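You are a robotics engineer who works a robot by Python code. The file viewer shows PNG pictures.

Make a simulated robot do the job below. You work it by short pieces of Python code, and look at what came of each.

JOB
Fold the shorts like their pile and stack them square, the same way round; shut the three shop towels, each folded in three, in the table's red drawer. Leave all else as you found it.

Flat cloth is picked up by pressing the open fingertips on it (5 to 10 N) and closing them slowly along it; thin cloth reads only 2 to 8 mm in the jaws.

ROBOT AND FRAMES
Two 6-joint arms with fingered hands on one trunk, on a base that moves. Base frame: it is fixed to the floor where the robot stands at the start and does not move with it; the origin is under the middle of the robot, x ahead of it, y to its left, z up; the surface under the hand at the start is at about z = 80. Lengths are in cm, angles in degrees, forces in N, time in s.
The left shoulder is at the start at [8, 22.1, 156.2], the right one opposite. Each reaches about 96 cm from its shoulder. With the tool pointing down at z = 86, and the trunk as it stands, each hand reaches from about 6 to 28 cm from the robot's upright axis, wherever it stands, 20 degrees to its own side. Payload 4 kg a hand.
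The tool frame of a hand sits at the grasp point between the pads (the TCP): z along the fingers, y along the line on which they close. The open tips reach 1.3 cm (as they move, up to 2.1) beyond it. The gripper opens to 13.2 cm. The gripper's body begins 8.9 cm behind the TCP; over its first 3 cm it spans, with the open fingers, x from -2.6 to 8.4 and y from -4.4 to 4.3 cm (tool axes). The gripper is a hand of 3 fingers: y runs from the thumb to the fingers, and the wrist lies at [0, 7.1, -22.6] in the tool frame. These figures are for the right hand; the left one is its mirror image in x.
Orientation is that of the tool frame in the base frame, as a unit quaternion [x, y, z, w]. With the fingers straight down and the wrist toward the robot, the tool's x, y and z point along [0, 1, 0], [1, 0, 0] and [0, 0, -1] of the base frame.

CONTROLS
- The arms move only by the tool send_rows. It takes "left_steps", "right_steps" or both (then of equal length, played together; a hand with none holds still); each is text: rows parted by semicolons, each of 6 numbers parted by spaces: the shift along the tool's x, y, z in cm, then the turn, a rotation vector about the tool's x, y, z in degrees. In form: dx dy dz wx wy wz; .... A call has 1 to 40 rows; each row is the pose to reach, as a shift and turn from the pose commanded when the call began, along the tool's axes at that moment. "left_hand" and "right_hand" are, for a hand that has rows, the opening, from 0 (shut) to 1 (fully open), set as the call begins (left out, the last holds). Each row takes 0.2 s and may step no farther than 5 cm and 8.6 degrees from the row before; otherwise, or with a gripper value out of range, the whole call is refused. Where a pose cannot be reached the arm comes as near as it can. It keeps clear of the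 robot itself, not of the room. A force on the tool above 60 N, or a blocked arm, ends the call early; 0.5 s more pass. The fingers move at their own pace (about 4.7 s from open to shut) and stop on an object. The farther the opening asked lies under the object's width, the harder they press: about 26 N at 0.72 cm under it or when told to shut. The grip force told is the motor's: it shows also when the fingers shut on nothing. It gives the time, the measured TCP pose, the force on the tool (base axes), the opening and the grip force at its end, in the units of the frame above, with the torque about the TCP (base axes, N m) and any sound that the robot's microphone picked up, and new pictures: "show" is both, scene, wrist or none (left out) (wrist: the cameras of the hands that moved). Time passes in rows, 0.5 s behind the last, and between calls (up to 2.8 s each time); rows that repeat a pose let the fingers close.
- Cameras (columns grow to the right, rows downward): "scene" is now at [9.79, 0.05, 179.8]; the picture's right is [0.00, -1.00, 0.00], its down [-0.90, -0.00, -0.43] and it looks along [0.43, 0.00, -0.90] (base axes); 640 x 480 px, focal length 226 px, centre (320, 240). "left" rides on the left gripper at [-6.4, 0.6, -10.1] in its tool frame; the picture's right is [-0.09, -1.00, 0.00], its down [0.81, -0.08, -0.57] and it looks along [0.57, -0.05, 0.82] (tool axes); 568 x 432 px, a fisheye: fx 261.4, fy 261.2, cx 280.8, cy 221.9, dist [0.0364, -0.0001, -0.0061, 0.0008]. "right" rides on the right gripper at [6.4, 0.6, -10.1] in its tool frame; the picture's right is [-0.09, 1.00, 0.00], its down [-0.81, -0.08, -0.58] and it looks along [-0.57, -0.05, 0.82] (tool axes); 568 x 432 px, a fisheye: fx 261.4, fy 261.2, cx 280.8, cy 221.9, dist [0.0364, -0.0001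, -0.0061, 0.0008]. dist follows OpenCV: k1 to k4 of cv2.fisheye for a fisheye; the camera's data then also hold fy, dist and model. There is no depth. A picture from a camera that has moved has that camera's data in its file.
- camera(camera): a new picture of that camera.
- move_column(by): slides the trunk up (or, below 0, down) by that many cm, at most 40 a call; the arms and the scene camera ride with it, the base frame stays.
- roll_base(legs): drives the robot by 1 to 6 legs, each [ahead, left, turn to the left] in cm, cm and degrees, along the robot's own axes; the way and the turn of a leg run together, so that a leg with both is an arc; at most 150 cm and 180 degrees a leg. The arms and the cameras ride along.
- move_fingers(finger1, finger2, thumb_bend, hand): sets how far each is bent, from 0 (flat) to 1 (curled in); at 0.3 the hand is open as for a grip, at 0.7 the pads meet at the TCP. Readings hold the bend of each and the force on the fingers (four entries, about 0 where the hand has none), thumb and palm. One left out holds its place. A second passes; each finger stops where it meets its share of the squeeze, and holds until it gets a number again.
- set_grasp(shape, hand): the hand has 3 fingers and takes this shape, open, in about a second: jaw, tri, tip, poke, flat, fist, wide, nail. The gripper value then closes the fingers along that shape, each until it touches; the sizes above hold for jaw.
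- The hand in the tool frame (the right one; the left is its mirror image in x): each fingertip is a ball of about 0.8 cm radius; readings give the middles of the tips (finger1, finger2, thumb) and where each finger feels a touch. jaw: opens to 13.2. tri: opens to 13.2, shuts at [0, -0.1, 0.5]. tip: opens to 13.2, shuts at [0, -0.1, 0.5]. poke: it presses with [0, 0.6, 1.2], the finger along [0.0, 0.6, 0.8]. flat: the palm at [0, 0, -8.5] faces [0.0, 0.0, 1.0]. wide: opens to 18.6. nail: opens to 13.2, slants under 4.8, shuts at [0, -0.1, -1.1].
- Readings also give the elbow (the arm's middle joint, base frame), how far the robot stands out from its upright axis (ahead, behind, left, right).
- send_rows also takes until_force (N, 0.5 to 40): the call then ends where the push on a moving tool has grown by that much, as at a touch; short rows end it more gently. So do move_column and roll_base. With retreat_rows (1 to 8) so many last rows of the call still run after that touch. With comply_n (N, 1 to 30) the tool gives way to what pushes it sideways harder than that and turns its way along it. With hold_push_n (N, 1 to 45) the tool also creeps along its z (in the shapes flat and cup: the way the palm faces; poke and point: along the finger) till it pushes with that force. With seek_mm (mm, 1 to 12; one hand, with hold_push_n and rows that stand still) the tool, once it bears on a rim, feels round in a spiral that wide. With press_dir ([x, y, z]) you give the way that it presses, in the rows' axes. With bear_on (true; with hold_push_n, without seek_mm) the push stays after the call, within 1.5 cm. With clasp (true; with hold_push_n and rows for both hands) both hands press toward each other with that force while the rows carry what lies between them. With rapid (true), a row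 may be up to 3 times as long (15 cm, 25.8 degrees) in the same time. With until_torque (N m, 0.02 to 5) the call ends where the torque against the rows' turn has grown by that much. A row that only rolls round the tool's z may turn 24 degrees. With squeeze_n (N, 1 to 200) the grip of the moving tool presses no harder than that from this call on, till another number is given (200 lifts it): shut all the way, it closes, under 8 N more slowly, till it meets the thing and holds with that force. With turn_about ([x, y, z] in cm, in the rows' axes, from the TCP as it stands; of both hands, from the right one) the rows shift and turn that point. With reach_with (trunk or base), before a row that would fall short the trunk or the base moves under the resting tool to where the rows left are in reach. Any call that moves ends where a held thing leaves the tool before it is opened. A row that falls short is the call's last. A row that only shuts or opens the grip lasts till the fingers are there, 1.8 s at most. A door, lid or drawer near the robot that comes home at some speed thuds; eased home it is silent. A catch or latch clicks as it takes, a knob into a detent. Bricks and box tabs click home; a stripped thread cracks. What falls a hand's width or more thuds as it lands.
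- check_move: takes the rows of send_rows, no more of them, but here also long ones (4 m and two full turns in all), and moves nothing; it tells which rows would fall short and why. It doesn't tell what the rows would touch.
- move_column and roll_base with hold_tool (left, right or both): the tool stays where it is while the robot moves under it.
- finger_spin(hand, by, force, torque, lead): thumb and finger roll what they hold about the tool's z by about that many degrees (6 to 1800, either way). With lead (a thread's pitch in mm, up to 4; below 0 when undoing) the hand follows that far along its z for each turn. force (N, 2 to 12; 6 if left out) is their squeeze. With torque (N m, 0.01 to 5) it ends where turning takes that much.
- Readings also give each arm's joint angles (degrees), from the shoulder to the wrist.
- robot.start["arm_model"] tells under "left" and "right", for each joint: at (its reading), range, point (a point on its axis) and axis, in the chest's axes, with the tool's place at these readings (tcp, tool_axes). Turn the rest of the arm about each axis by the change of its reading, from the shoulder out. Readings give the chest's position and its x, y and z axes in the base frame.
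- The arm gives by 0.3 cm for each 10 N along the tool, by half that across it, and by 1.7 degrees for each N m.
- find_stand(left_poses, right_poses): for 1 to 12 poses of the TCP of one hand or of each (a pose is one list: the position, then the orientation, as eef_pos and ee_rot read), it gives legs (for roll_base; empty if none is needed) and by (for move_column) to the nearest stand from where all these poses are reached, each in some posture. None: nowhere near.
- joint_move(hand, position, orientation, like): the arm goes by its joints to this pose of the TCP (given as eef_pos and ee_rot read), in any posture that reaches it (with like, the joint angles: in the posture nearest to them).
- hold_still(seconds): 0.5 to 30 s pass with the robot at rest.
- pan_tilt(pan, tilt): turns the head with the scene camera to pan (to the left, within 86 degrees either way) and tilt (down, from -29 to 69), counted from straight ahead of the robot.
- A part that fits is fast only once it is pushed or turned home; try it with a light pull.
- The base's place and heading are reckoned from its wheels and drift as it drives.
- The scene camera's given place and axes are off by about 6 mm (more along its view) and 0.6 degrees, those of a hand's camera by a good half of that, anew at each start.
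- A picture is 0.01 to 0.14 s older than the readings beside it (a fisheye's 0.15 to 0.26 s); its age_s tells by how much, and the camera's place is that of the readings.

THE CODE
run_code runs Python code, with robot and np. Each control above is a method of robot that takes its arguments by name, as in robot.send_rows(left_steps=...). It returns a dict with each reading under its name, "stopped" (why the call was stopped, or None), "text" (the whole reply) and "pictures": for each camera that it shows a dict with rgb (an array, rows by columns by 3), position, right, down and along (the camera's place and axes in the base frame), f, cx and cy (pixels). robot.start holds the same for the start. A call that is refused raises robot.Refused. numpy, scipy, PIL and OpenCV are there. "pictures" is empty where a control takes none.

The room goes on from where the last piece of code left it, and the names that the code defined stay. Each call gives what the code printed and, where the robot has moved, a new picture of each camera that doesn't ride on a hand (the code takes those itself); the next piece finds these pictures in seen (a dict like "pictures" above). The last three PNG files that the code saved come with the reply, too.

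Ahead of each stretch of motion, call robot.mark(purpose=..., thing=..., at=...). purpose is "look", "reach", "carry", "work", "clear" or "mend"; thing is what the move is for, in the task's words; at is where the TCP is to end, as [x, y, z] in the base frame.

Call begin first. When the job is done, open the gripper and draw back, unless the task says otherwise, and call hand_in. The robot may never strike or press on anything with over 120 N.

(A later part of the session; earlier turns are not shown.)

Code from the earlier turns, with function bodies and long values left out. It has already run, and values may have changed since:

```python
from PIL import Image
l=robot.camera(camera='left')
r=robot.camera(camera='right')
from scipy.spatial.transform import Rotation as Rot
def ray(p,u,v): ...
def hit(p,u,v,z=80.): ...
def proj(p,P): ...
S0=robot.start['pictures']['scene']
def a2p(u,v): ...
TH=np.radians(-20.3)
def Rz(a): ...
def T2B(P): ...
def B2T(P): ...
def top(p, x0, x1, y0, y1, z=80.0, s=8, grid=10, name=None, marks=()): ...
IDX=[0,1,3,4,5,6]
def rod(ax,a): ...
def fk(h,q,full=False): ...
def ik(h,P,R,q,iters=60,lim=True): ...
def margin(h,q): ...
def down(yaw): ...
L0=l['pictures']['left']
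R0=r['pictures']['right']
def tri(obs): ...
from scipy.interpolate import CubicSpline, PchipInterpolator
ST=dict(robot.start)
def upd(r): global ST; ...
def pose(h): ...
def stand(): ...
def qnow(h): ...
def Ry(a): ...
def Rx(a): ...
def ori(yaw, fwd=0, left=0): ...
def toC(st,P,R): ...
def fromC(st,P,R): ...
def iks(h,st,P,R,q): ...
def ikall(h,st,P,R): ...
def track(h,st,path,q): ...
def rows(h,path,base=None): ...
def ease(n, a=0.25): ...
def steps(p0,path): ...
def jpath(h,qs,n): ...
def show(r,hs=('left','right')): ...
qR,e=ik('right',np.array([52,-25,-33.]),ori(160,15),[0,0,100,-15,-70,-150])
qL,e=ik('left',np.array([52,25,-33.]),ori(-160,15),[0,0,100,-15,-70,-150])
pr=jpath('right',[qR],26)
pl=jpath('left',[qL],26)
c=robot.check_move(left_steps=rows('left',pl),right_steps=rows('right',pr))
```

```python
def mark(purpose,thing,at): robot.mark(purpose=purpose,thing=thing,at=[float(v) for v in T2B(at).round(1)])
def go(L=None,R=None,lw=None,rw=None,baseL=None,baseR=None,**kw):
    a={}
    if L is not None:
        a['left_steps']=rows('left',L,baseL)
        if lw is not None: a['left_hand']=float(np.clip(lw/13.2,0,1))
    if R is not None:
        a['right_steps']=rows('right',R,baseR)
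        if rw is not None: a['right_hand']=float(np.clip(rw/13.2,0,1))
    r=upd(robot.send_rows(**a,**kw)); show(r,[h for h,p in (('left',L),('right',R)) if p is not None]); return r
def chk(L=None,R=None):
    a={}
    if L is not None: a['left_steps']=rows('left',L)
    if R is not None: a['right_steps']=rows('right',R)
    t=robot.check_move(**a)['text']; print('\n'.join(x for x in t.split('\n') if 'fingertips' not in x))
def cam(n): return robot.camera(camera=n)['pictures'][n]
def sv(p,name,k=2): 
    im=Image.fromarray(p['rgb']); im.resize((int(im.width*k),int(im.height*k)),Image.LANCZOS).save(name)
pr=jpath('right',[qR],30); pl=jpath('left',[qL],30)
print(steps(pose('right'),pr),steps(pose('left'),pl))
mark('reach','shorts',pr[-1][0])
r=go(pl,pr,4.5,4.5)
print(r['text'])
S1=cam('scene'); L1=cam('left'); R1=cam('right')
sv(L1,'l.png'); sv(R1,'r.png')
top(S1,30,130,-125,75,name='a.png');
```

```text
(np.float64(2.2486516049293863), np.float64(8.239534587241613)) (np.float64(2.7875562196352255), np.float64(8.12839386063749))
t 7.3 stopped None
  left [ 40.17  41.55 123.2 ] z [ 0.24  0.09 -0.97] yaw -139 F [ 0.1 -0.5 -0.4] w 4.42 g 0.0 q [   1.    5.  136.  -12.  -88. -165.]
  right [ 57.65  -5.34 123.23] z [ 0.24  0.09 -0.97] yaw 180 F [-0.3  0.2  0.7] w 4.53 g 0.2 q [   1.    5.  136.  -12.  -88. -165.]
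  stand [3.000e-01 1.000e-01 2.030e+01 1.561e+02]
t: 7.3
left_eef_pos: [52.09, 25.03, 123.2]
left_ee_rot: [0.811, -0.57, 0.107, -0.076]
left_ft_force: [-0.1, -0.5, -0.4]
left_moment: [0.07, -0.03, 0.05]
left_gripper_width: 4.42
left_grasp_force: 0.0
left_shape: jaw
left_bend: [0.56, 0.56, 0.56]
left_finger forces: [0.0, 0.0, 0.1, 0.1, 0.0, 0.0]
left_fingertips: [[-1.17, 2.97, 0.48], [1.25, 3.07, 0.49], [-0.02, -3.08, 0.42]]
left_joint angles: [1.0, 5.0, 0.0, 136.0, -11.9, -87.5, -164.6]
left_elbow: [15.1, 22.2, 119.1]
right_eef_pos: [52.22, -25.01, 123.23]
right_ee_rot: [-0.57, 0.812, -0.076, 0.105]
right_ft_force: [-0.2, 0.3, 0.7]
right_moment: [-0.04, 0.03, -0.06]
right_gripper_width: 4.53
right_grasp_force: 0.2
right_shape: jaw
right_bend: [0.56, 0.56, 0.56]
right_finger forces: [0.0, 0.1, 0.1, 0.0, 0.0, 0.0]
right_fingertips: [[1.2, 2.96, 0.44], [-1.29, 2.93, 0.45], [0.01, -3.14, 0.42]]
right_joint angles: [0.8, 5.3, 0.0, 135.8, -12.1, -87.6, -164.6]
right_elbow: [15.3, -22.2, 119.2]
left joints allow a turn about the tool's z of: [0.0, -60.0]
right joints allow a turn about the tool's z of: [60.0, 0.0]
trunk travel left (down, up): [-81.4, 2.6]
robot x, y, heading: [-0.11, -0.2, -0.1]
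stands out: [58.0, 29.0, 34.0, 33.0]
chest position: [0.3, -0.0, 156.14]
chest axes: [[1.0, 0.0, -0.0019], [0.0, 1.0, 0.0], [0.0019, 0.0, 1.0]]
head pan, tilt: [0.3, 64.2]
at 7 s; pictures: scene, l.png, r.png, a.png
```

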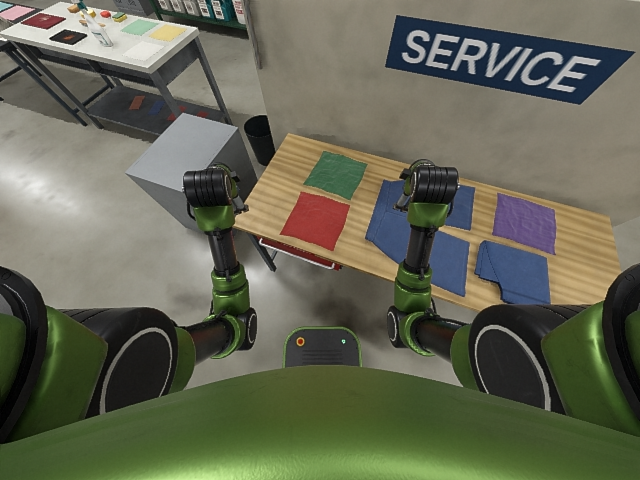

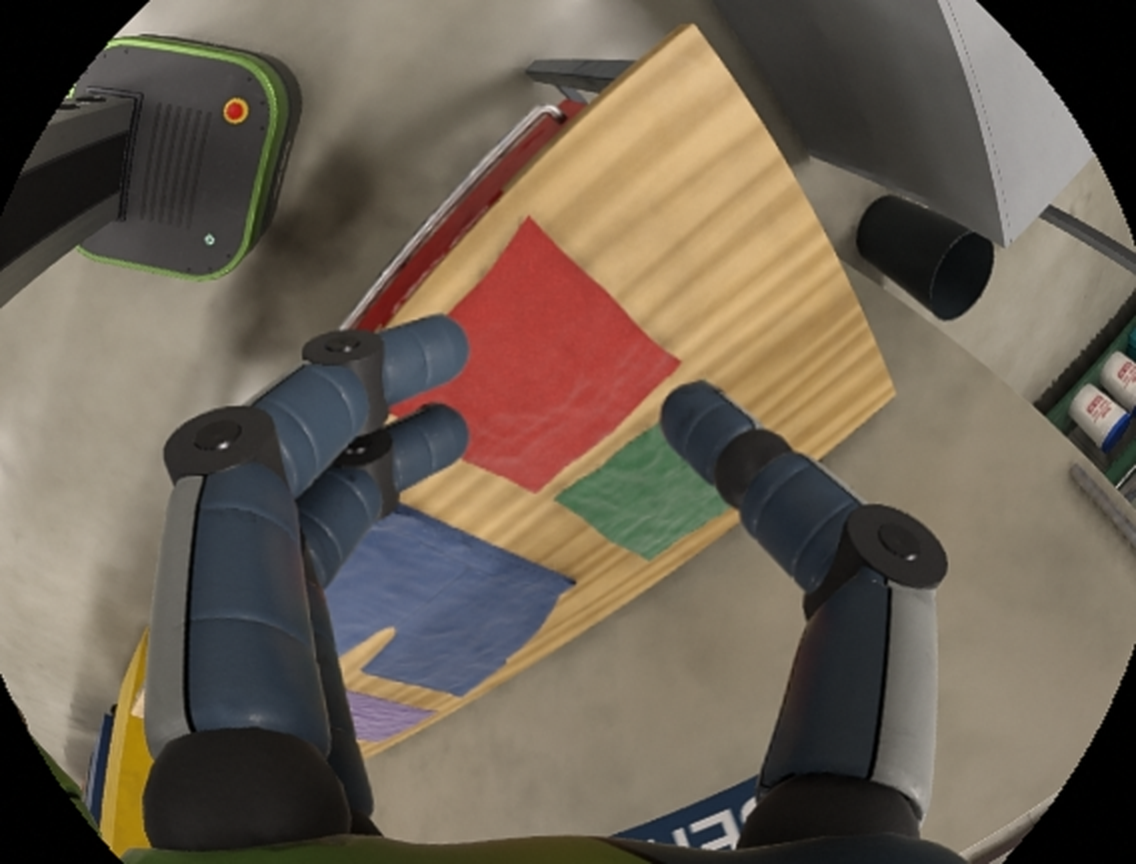

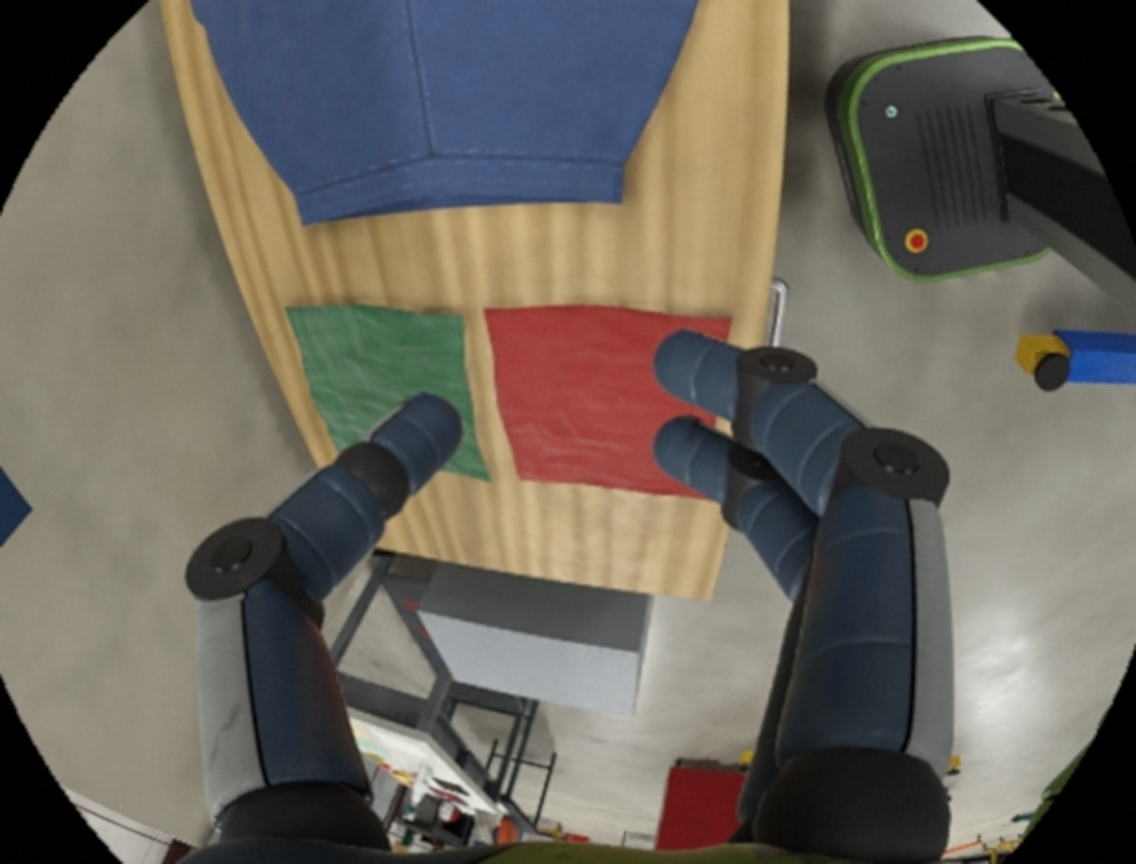

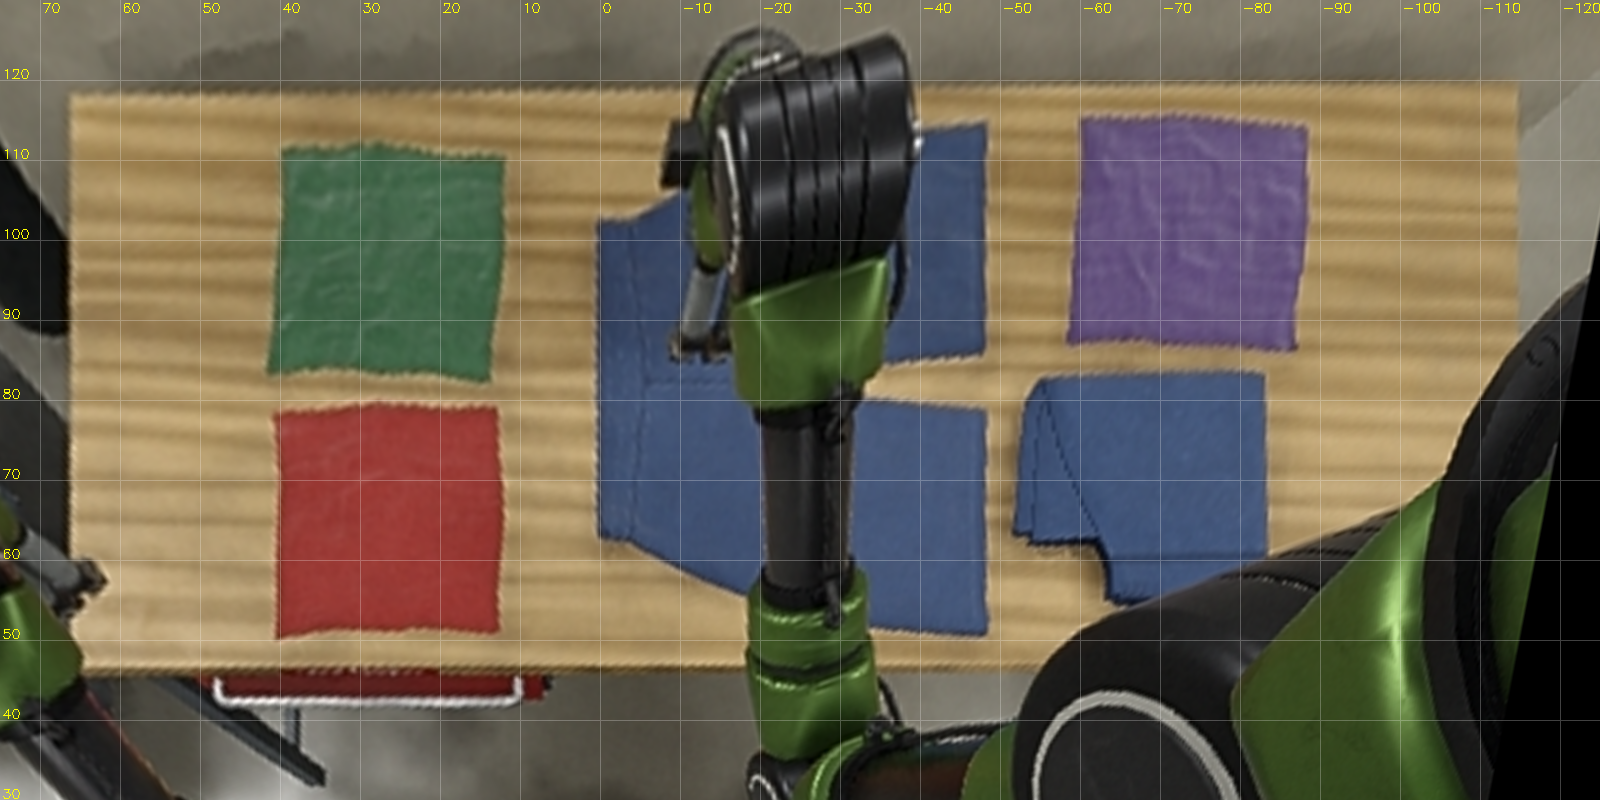

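```python
def T(obs): 
    P,e=tri(obs); return B2T(P).round(1),np.abs(e).max()
k=lambda u,v:(u/2-0.25,v/2-0.25)
print('red NL',T([(S0,*a2p(239,497)),(L1,*k(528,215))]))
print('red FL',T([(S0,*a2p(323,327)),(L1,*k(682,362)),(R1,*k(519,480))]))
print('red FR',T([(S0,*a2p(520,381)),(L1,*k(536,493)),(R1,*k(485,309))]))
print('green NR',T([(S0,*a2p(522,360)),(L1,*k(554,498)),(R1,*k(464,315))]))
print('green FR',T([(S0,*a2p(591,216)),(L1,*k(649,560)),(R1,*k(286,307))]))
print('waist far',T([(S0,*a2p(655,279)),(L1,*k(576,581)),(R1,*k(304,225))]))
print('tab BL',T([(S0,*a2p(44,458)),(L1,*k(694,25)),(R1,*k(712,600))]))
print('tab TL',T([(S0,*a2p(275,92)),(L1,*k(896,392))]))
print('sign',T([(S0,385.5,66.5),(R1,*k(32,509))]))
print('handle L',T([(S0,230+300/10-.45,210+325/10-.45),(L1,*k(549,108)),(L0,72/2.5,600/2.5)]))
print('handle R',T([(S0,230+1015/10-.45,210+583/10-.45),(R1,*k(780,285))]))
a=top(R1,40,125,-30,70,s=8,name='r.png'); b=top(L1,40,125,-60,70,s=8,name='l.png')
top(R0,45,90,-55,5,s=20,grid=5,name='a.png');
```

```text
red NL (array([51. , 40.9, 78.8]), np.float64(0.9))
red FL (array([79. , 40.9, 80.2]), np.float64(1.5))
red FR (array([79.2, 12.9, 80.6]), np.float64(0.8))
green NR (array([82.2, 13.6, 80.7]), np.float64(0.9))
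green FR (array([110.1,  11.6,  80.8]), np.float64(0.8))
waist far (array([1.019e+02, 1.000e-01, 8.080e+01]), np.float64(0.6))
tab BL (array([47.7, 66.8, 79.6]), np.float64(1.9))
tab TL (array([116.9,  65.3,  81.6]), np.float64(1.3))
sign (array([130. ,  16.1, 120.9]), np.float64(1.5))
handle L (array([45.4, 50.4, 74.4]), np.float64(2.7))
handle R (array([45. , 11.3, 73.5]), np.float64(1.3))
at 7 s; pictures: r.png, l.png, a.png
```

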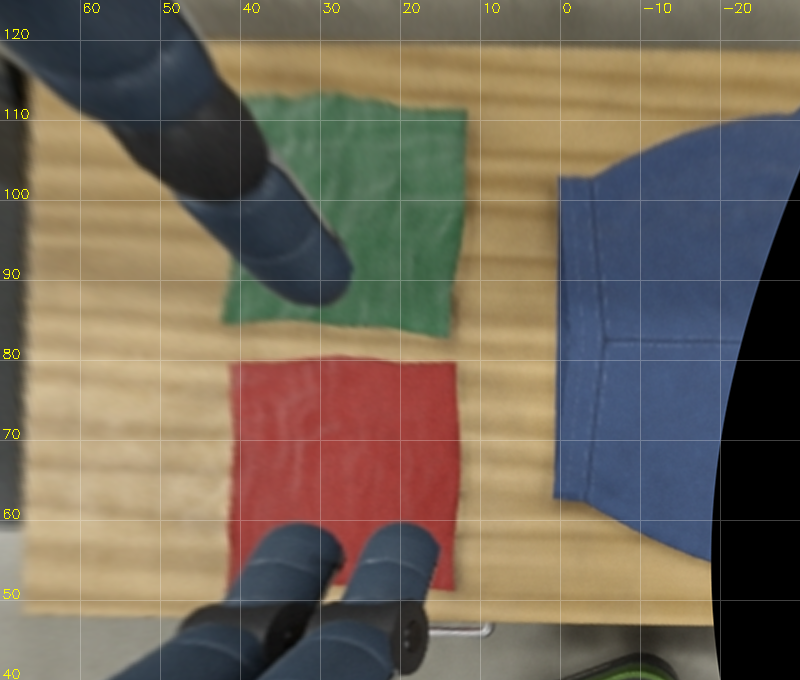

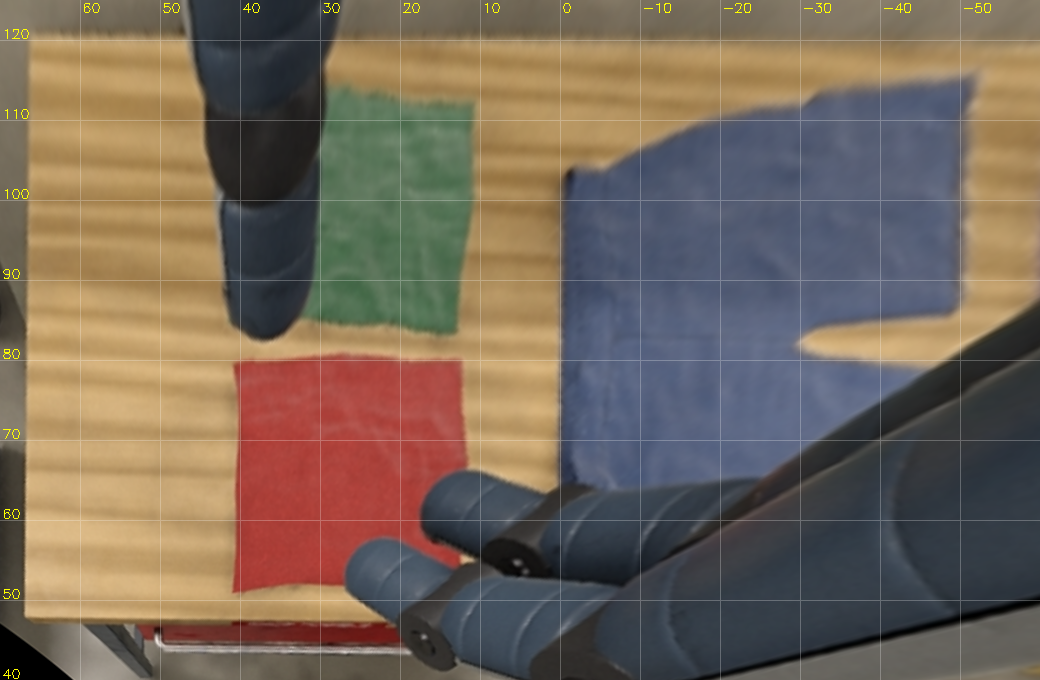

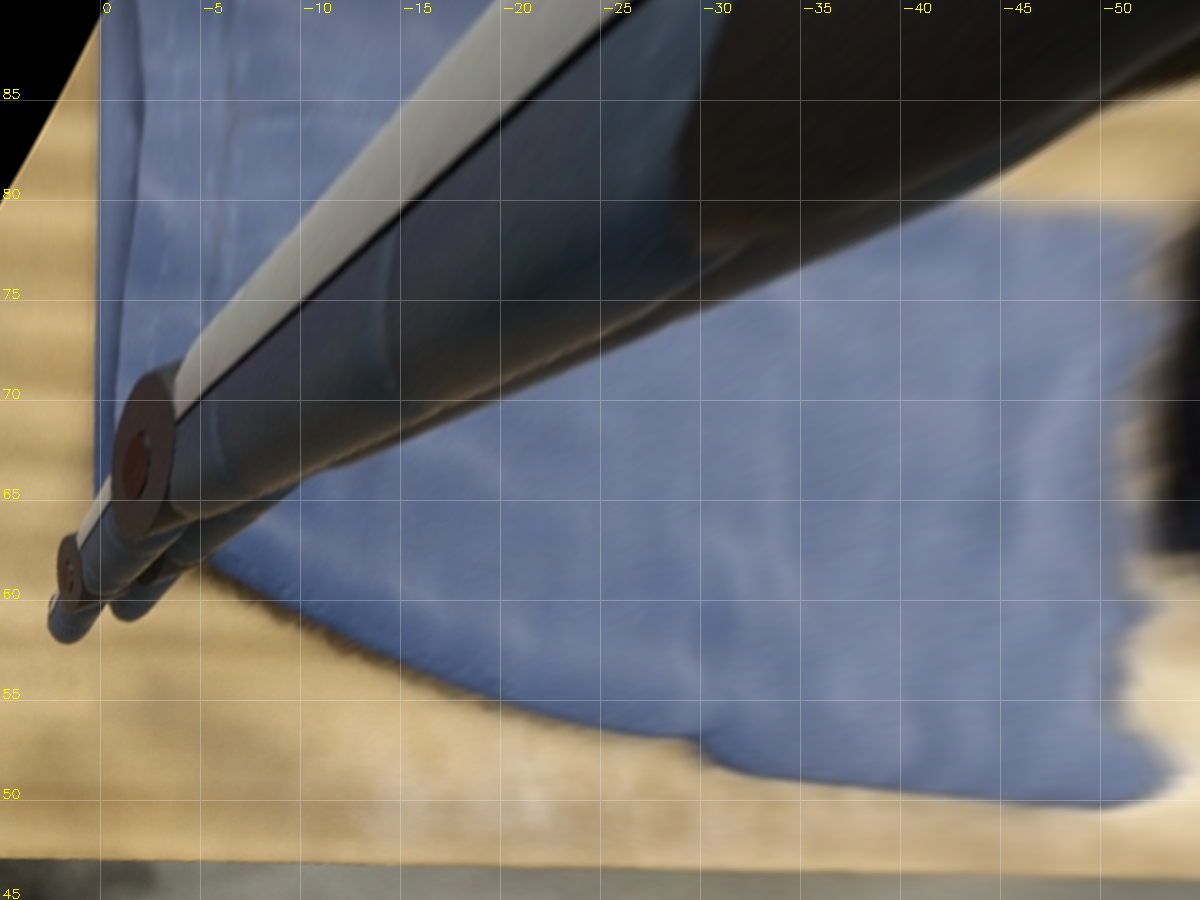

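```python
def leg_to(X,Y,hd):
    st=stand(); d=Rz(-np.radians(st[2]))@np.array([X-st[0],Y-st[1],0]); th=np.radians(hd-st[2])
    if abs(th)<1e-3: v=d[:2]
    else:
        V=np.array([[np.sin(th),-(1-np.cos(th))],[1-np.cos(th),np.sin(th)]])/th; v=np.linalg.solve(V,d[:2])
    return [round(float(v[0]),2),round(float(v[1]),2),round(float(hd-st[2]),2)]
def drive(X,Y,hd=0,**kw):
    lg=leg_to(X,Y,hd); print('leg',lg); r=upd(robot.roll_base(legs=[lg],**kw)); show(r); return r
def column(z,**kw):
    r=upd(robot.move_column(by=float(round(z-stand()[3],2)),**kw)); show(r); return r
mark('reach','shorts',[86,-49,123])
r=drive(34,-24,0)
S2=cam('scene'); L2=cam('left'); R2=cam('right')
sv(S2,'a.png'); sv(R2,'r.png'); top(R2,45,120,-90,10,z=81,s=12,grid=5,name='l.png');
```

```text
leg [29.1, -29.82, -20.3]
t 10.4 stopped None
  left [ 84.73   1.85 123.2 ] z [ 0.26  0.01 -0.97] yaw -159 F [ 0.1 -0.5 -0.8] w 4.42 g 0.0 q [   1.    5.  136.  -12.  -88. -165.]
  right [ 85.38 -48.18 123.15] z [ 0.26  0.   -0.97] yaw 160 F [-0.1  0.4  1. ] w 4.53 g 0.2 q [   1.    5.  136.  -12.  -88. -165.]
  stand [ 33.2 -23.8   0.6 156.1]
at 10 s; pictures: scene, a.png, r.png, l.png
```

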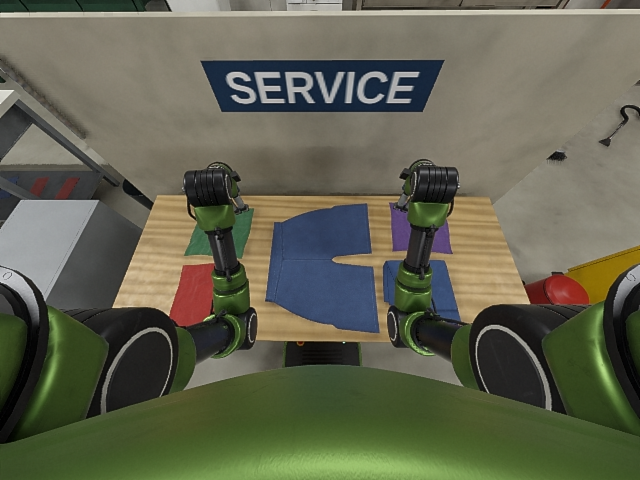

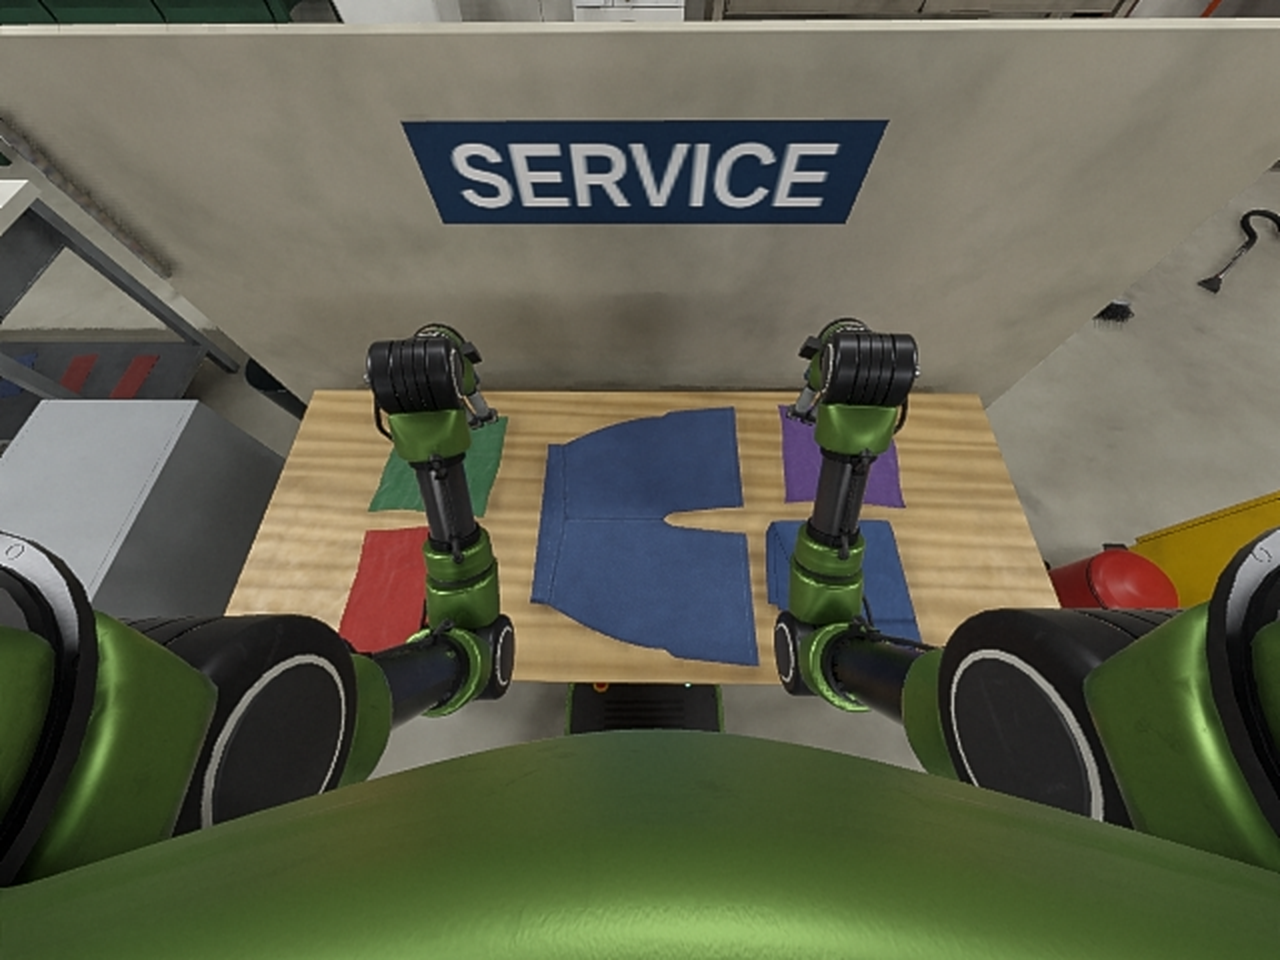

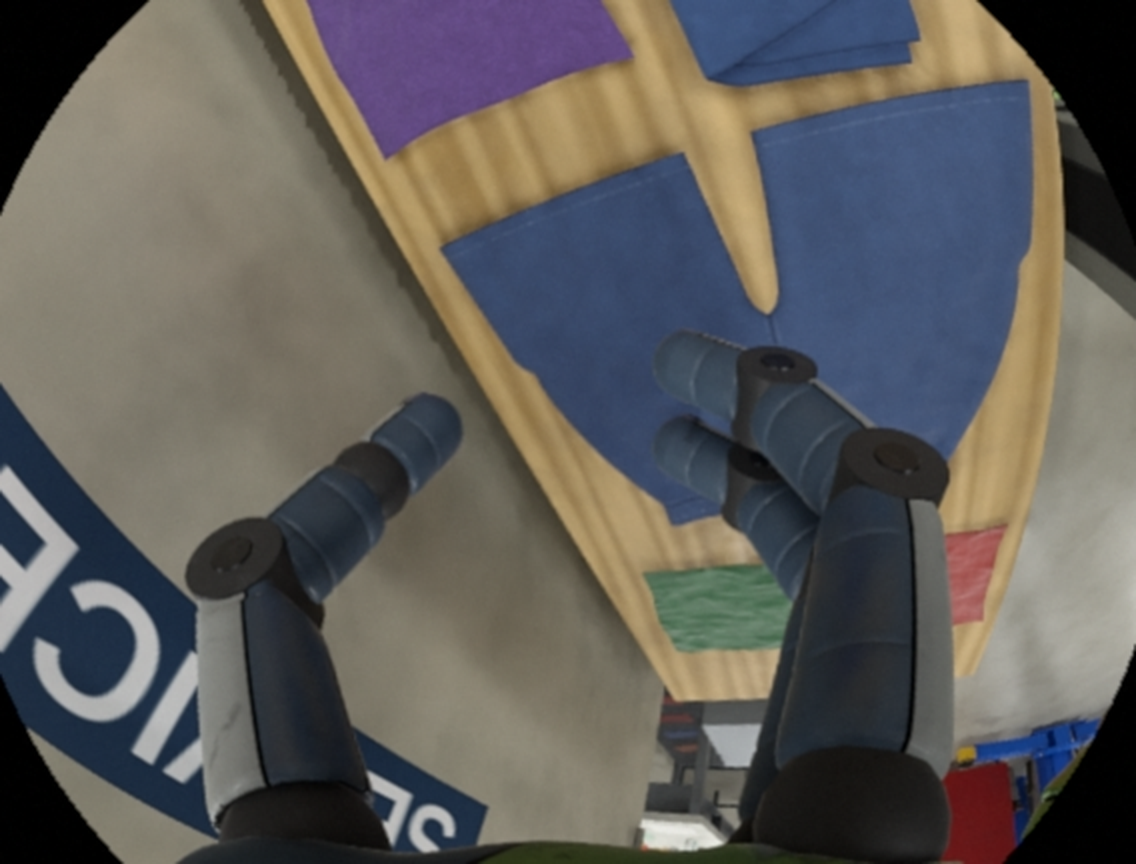

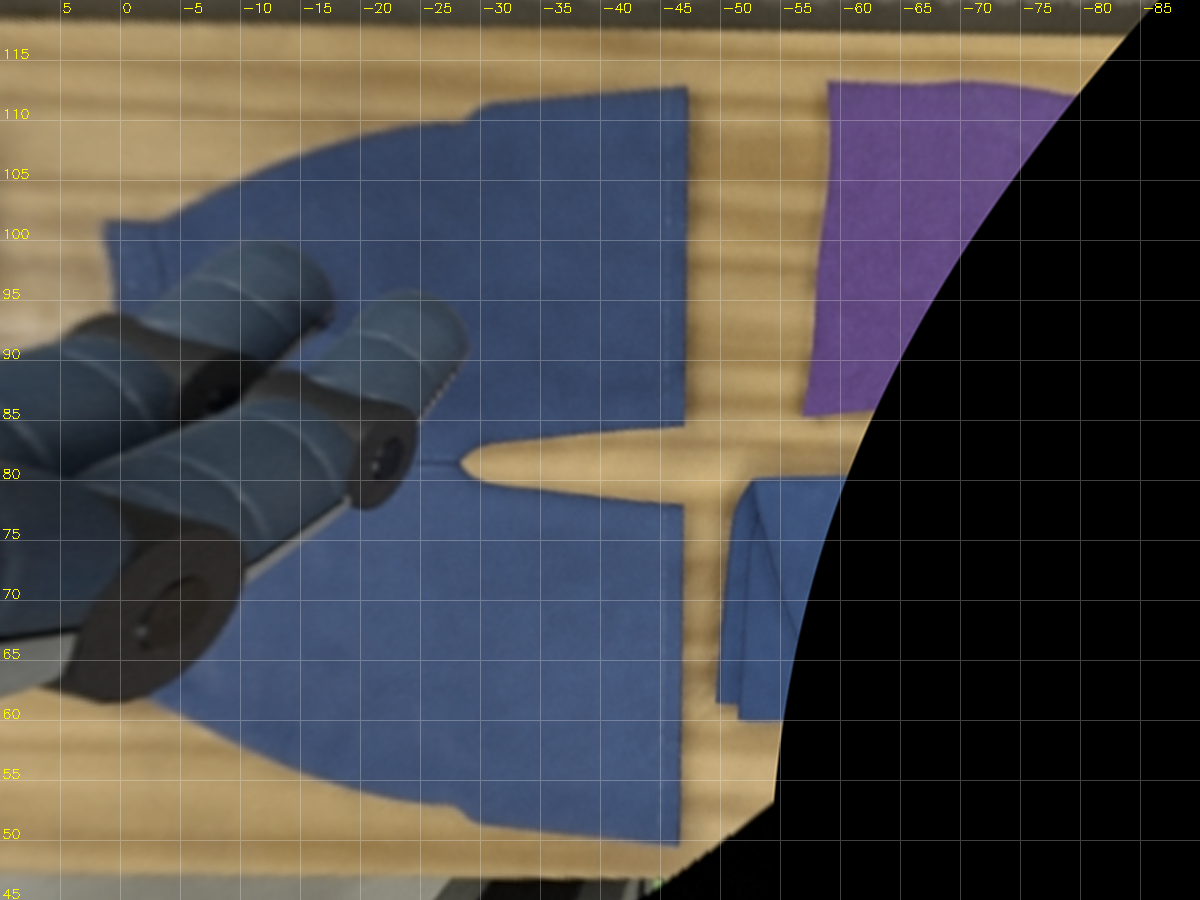

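```python
mark('reach','shorts',[85,-48,97])
r=column(130)
S3=cam('scene'); L3=cam('left'); R3=cam('right')
sv(L3,'l.png'); sv(R3,'r.png'); top(S3,45,120,-90,10,z=81,s=12,grid=5,name='a.png');
```

```text
t 14.1 stopped None
  left [84.64  1.96 97.22] z [ 0.26  0.   -0.97] yaw -159 F [ 0.9 -0.3 -0.3] w 4.42 g 0.1 q [   1.    5.  136.  -12.  -88. -165.]
  right [ 85.32 -48.08  97.16] z [ 0.26 -0.   -0.97] yaw 160 F [-0.5 -0.1  1. ] w 4.53 g 0.0 q [   1.    6.  136.  -12.  -88. -165.]
  stand [ 33.  -23.6   0.6 130. ]
at 14 s; pictures: scene, l.png, r.png, a.png
```

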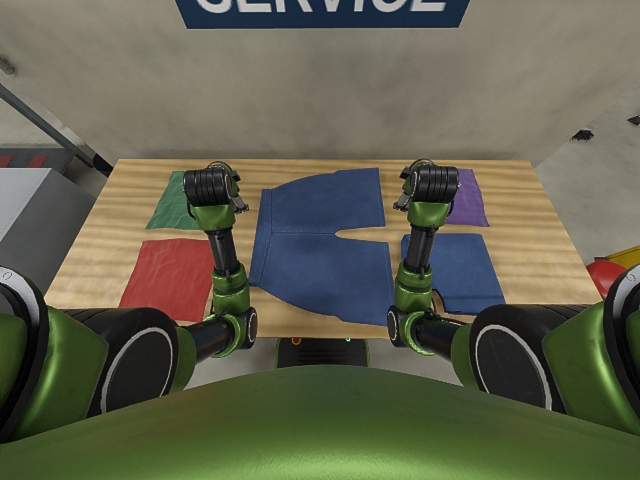

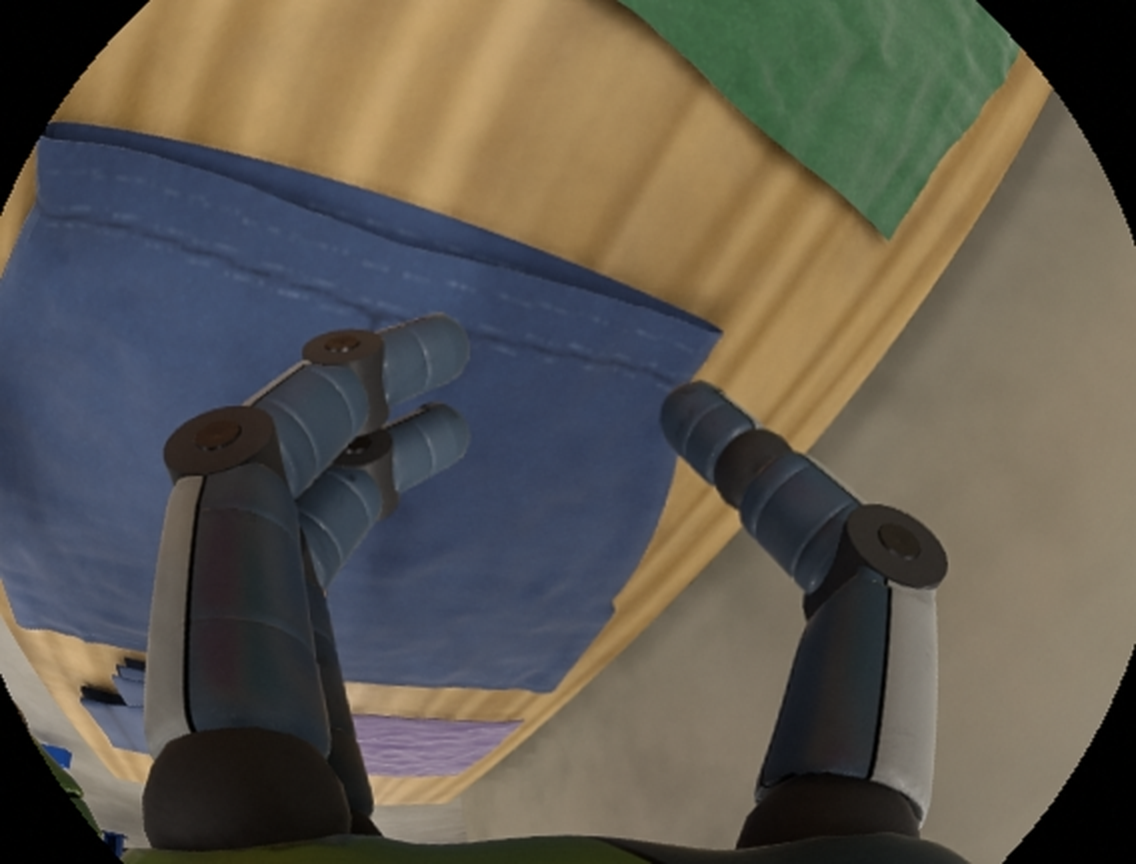

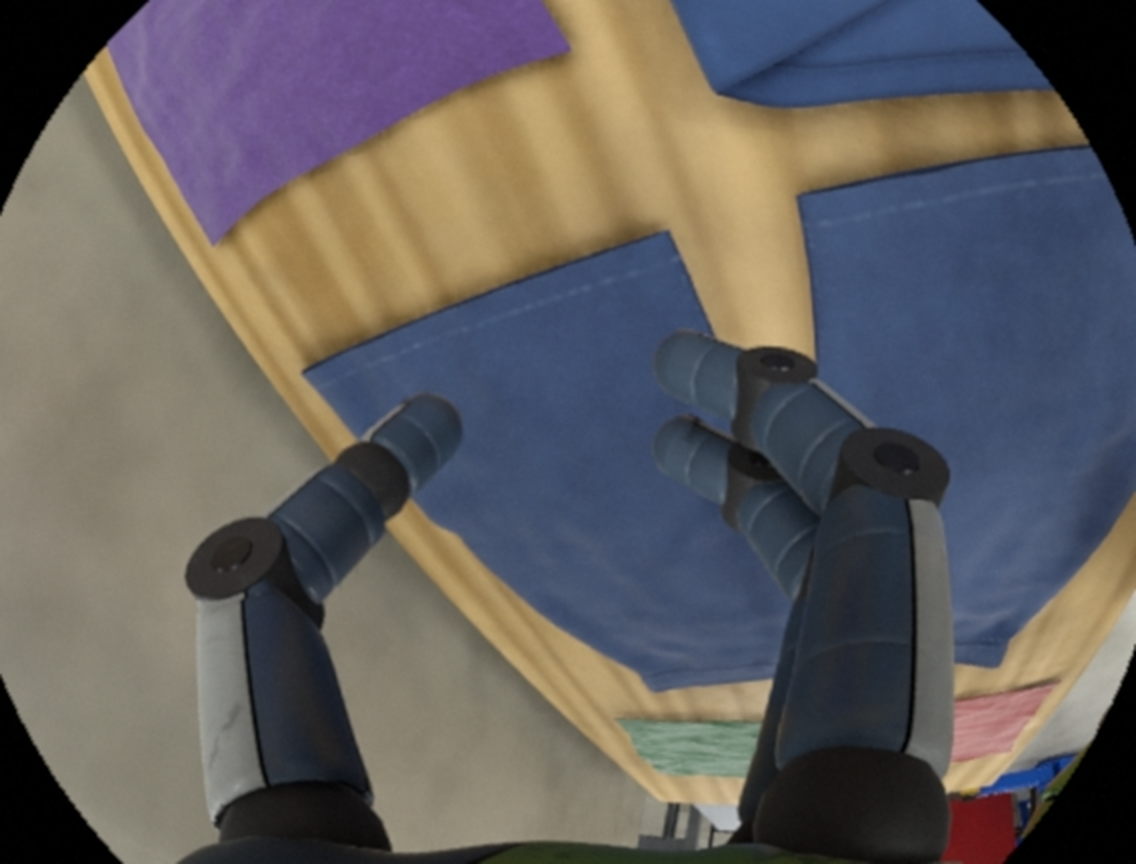

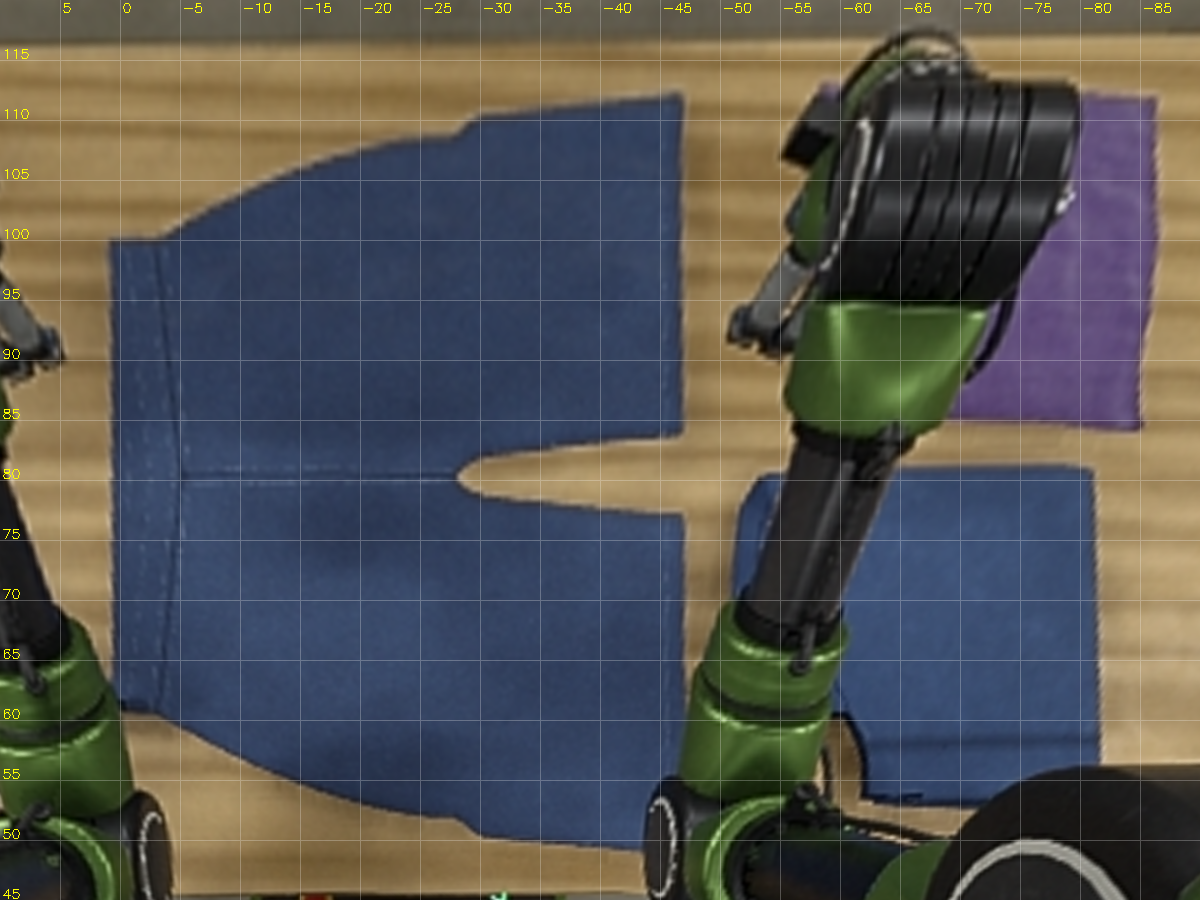

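```python
print('hem far',T([(R2,*k(441,246)),(R3,*k(302,371))]),T([(R2,*k(441,246)),(R3,*k(302,371)),(L3,*k(553,692))]))
print('hem far in',T([(R2,*k(684,152)),(R3,*k(669,230))]))
print('hem near in',T([(R2,*k(751,131)),(R3,*k(799,194))]))
print('waist far',T([(L3,*k(722,332)),(R3,*k(651,690)),(R2,*k(672,525))]))
print('purple FL',T([(R2,*k(386,158)),(R3,*k(214,245))]))
print('purple NL',T([(R2,*k(634,57)),(R3,*k(571,50))]))
print('pile corner',T([(R2,*k(708,78)),(R3,*k(718,94))]))
for n,p,u,v in (('hem far',R3,302,371),('hem near',R2,1028,80),('waist far',L3,722,332),('waist near',L3,47,123),('crotch',R2,768,314)):
    print(n,[B2T(hit(p,*k(u,v),z)).round(1) for z in (80.3,81)])
sv(L2,'l.png')
Image.fromarray(L3['rgb']).crop((20,300,140,400)).resize((1200,1000),Image.BICUBIC).save('a.png')
top(L2,45,90,-90,-40,z=82,s=20,grid=5,name='r.png');
```

```text
hem far (array([112.5, -47.3,  80.8]), np.float64(0.3)) (array([112.2, -47.3,  81.4]), np.float64(1.4))
hem far in (array([ 84.4, -46.8,  79.8]), np.float64(0.5))
hem near in (array([ 77.8, -47. ,  81.1]), np.float64(0.7))
waist far (array([101.2,   1.1,  81.1]), np.float64(1.0))
purple FL (array([113.6, -59. ,  80.2]), np.float64(0.6))
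purple NL (array([ 85.5, -57. ,  78.9]), np.float64(0.1))
pile corner (array([ 79.9, -53. ,  89.8]), np.float64(0.2))
hem far [array([113.2, -47.1,  80.3]), array([112.3, -47.2,  81. ])]
hem near [array([ 49.1, -46.4,  80.3]), array([ 49.5, -46.5,  81. ])]
waist far [array([101.8,   0.9,  80.3]), array([101.2,   1.1,  81. ])]
waist near [array([61.2,  1.2, 80.3]), array([61.7,  1.4, 81. ])]
crotch [array([ 81.4, -28. ,  80.3]), array([ 81.4, -28.3,  81. ])]
at 14 s; pictures: l.png, a.png, r.png
```

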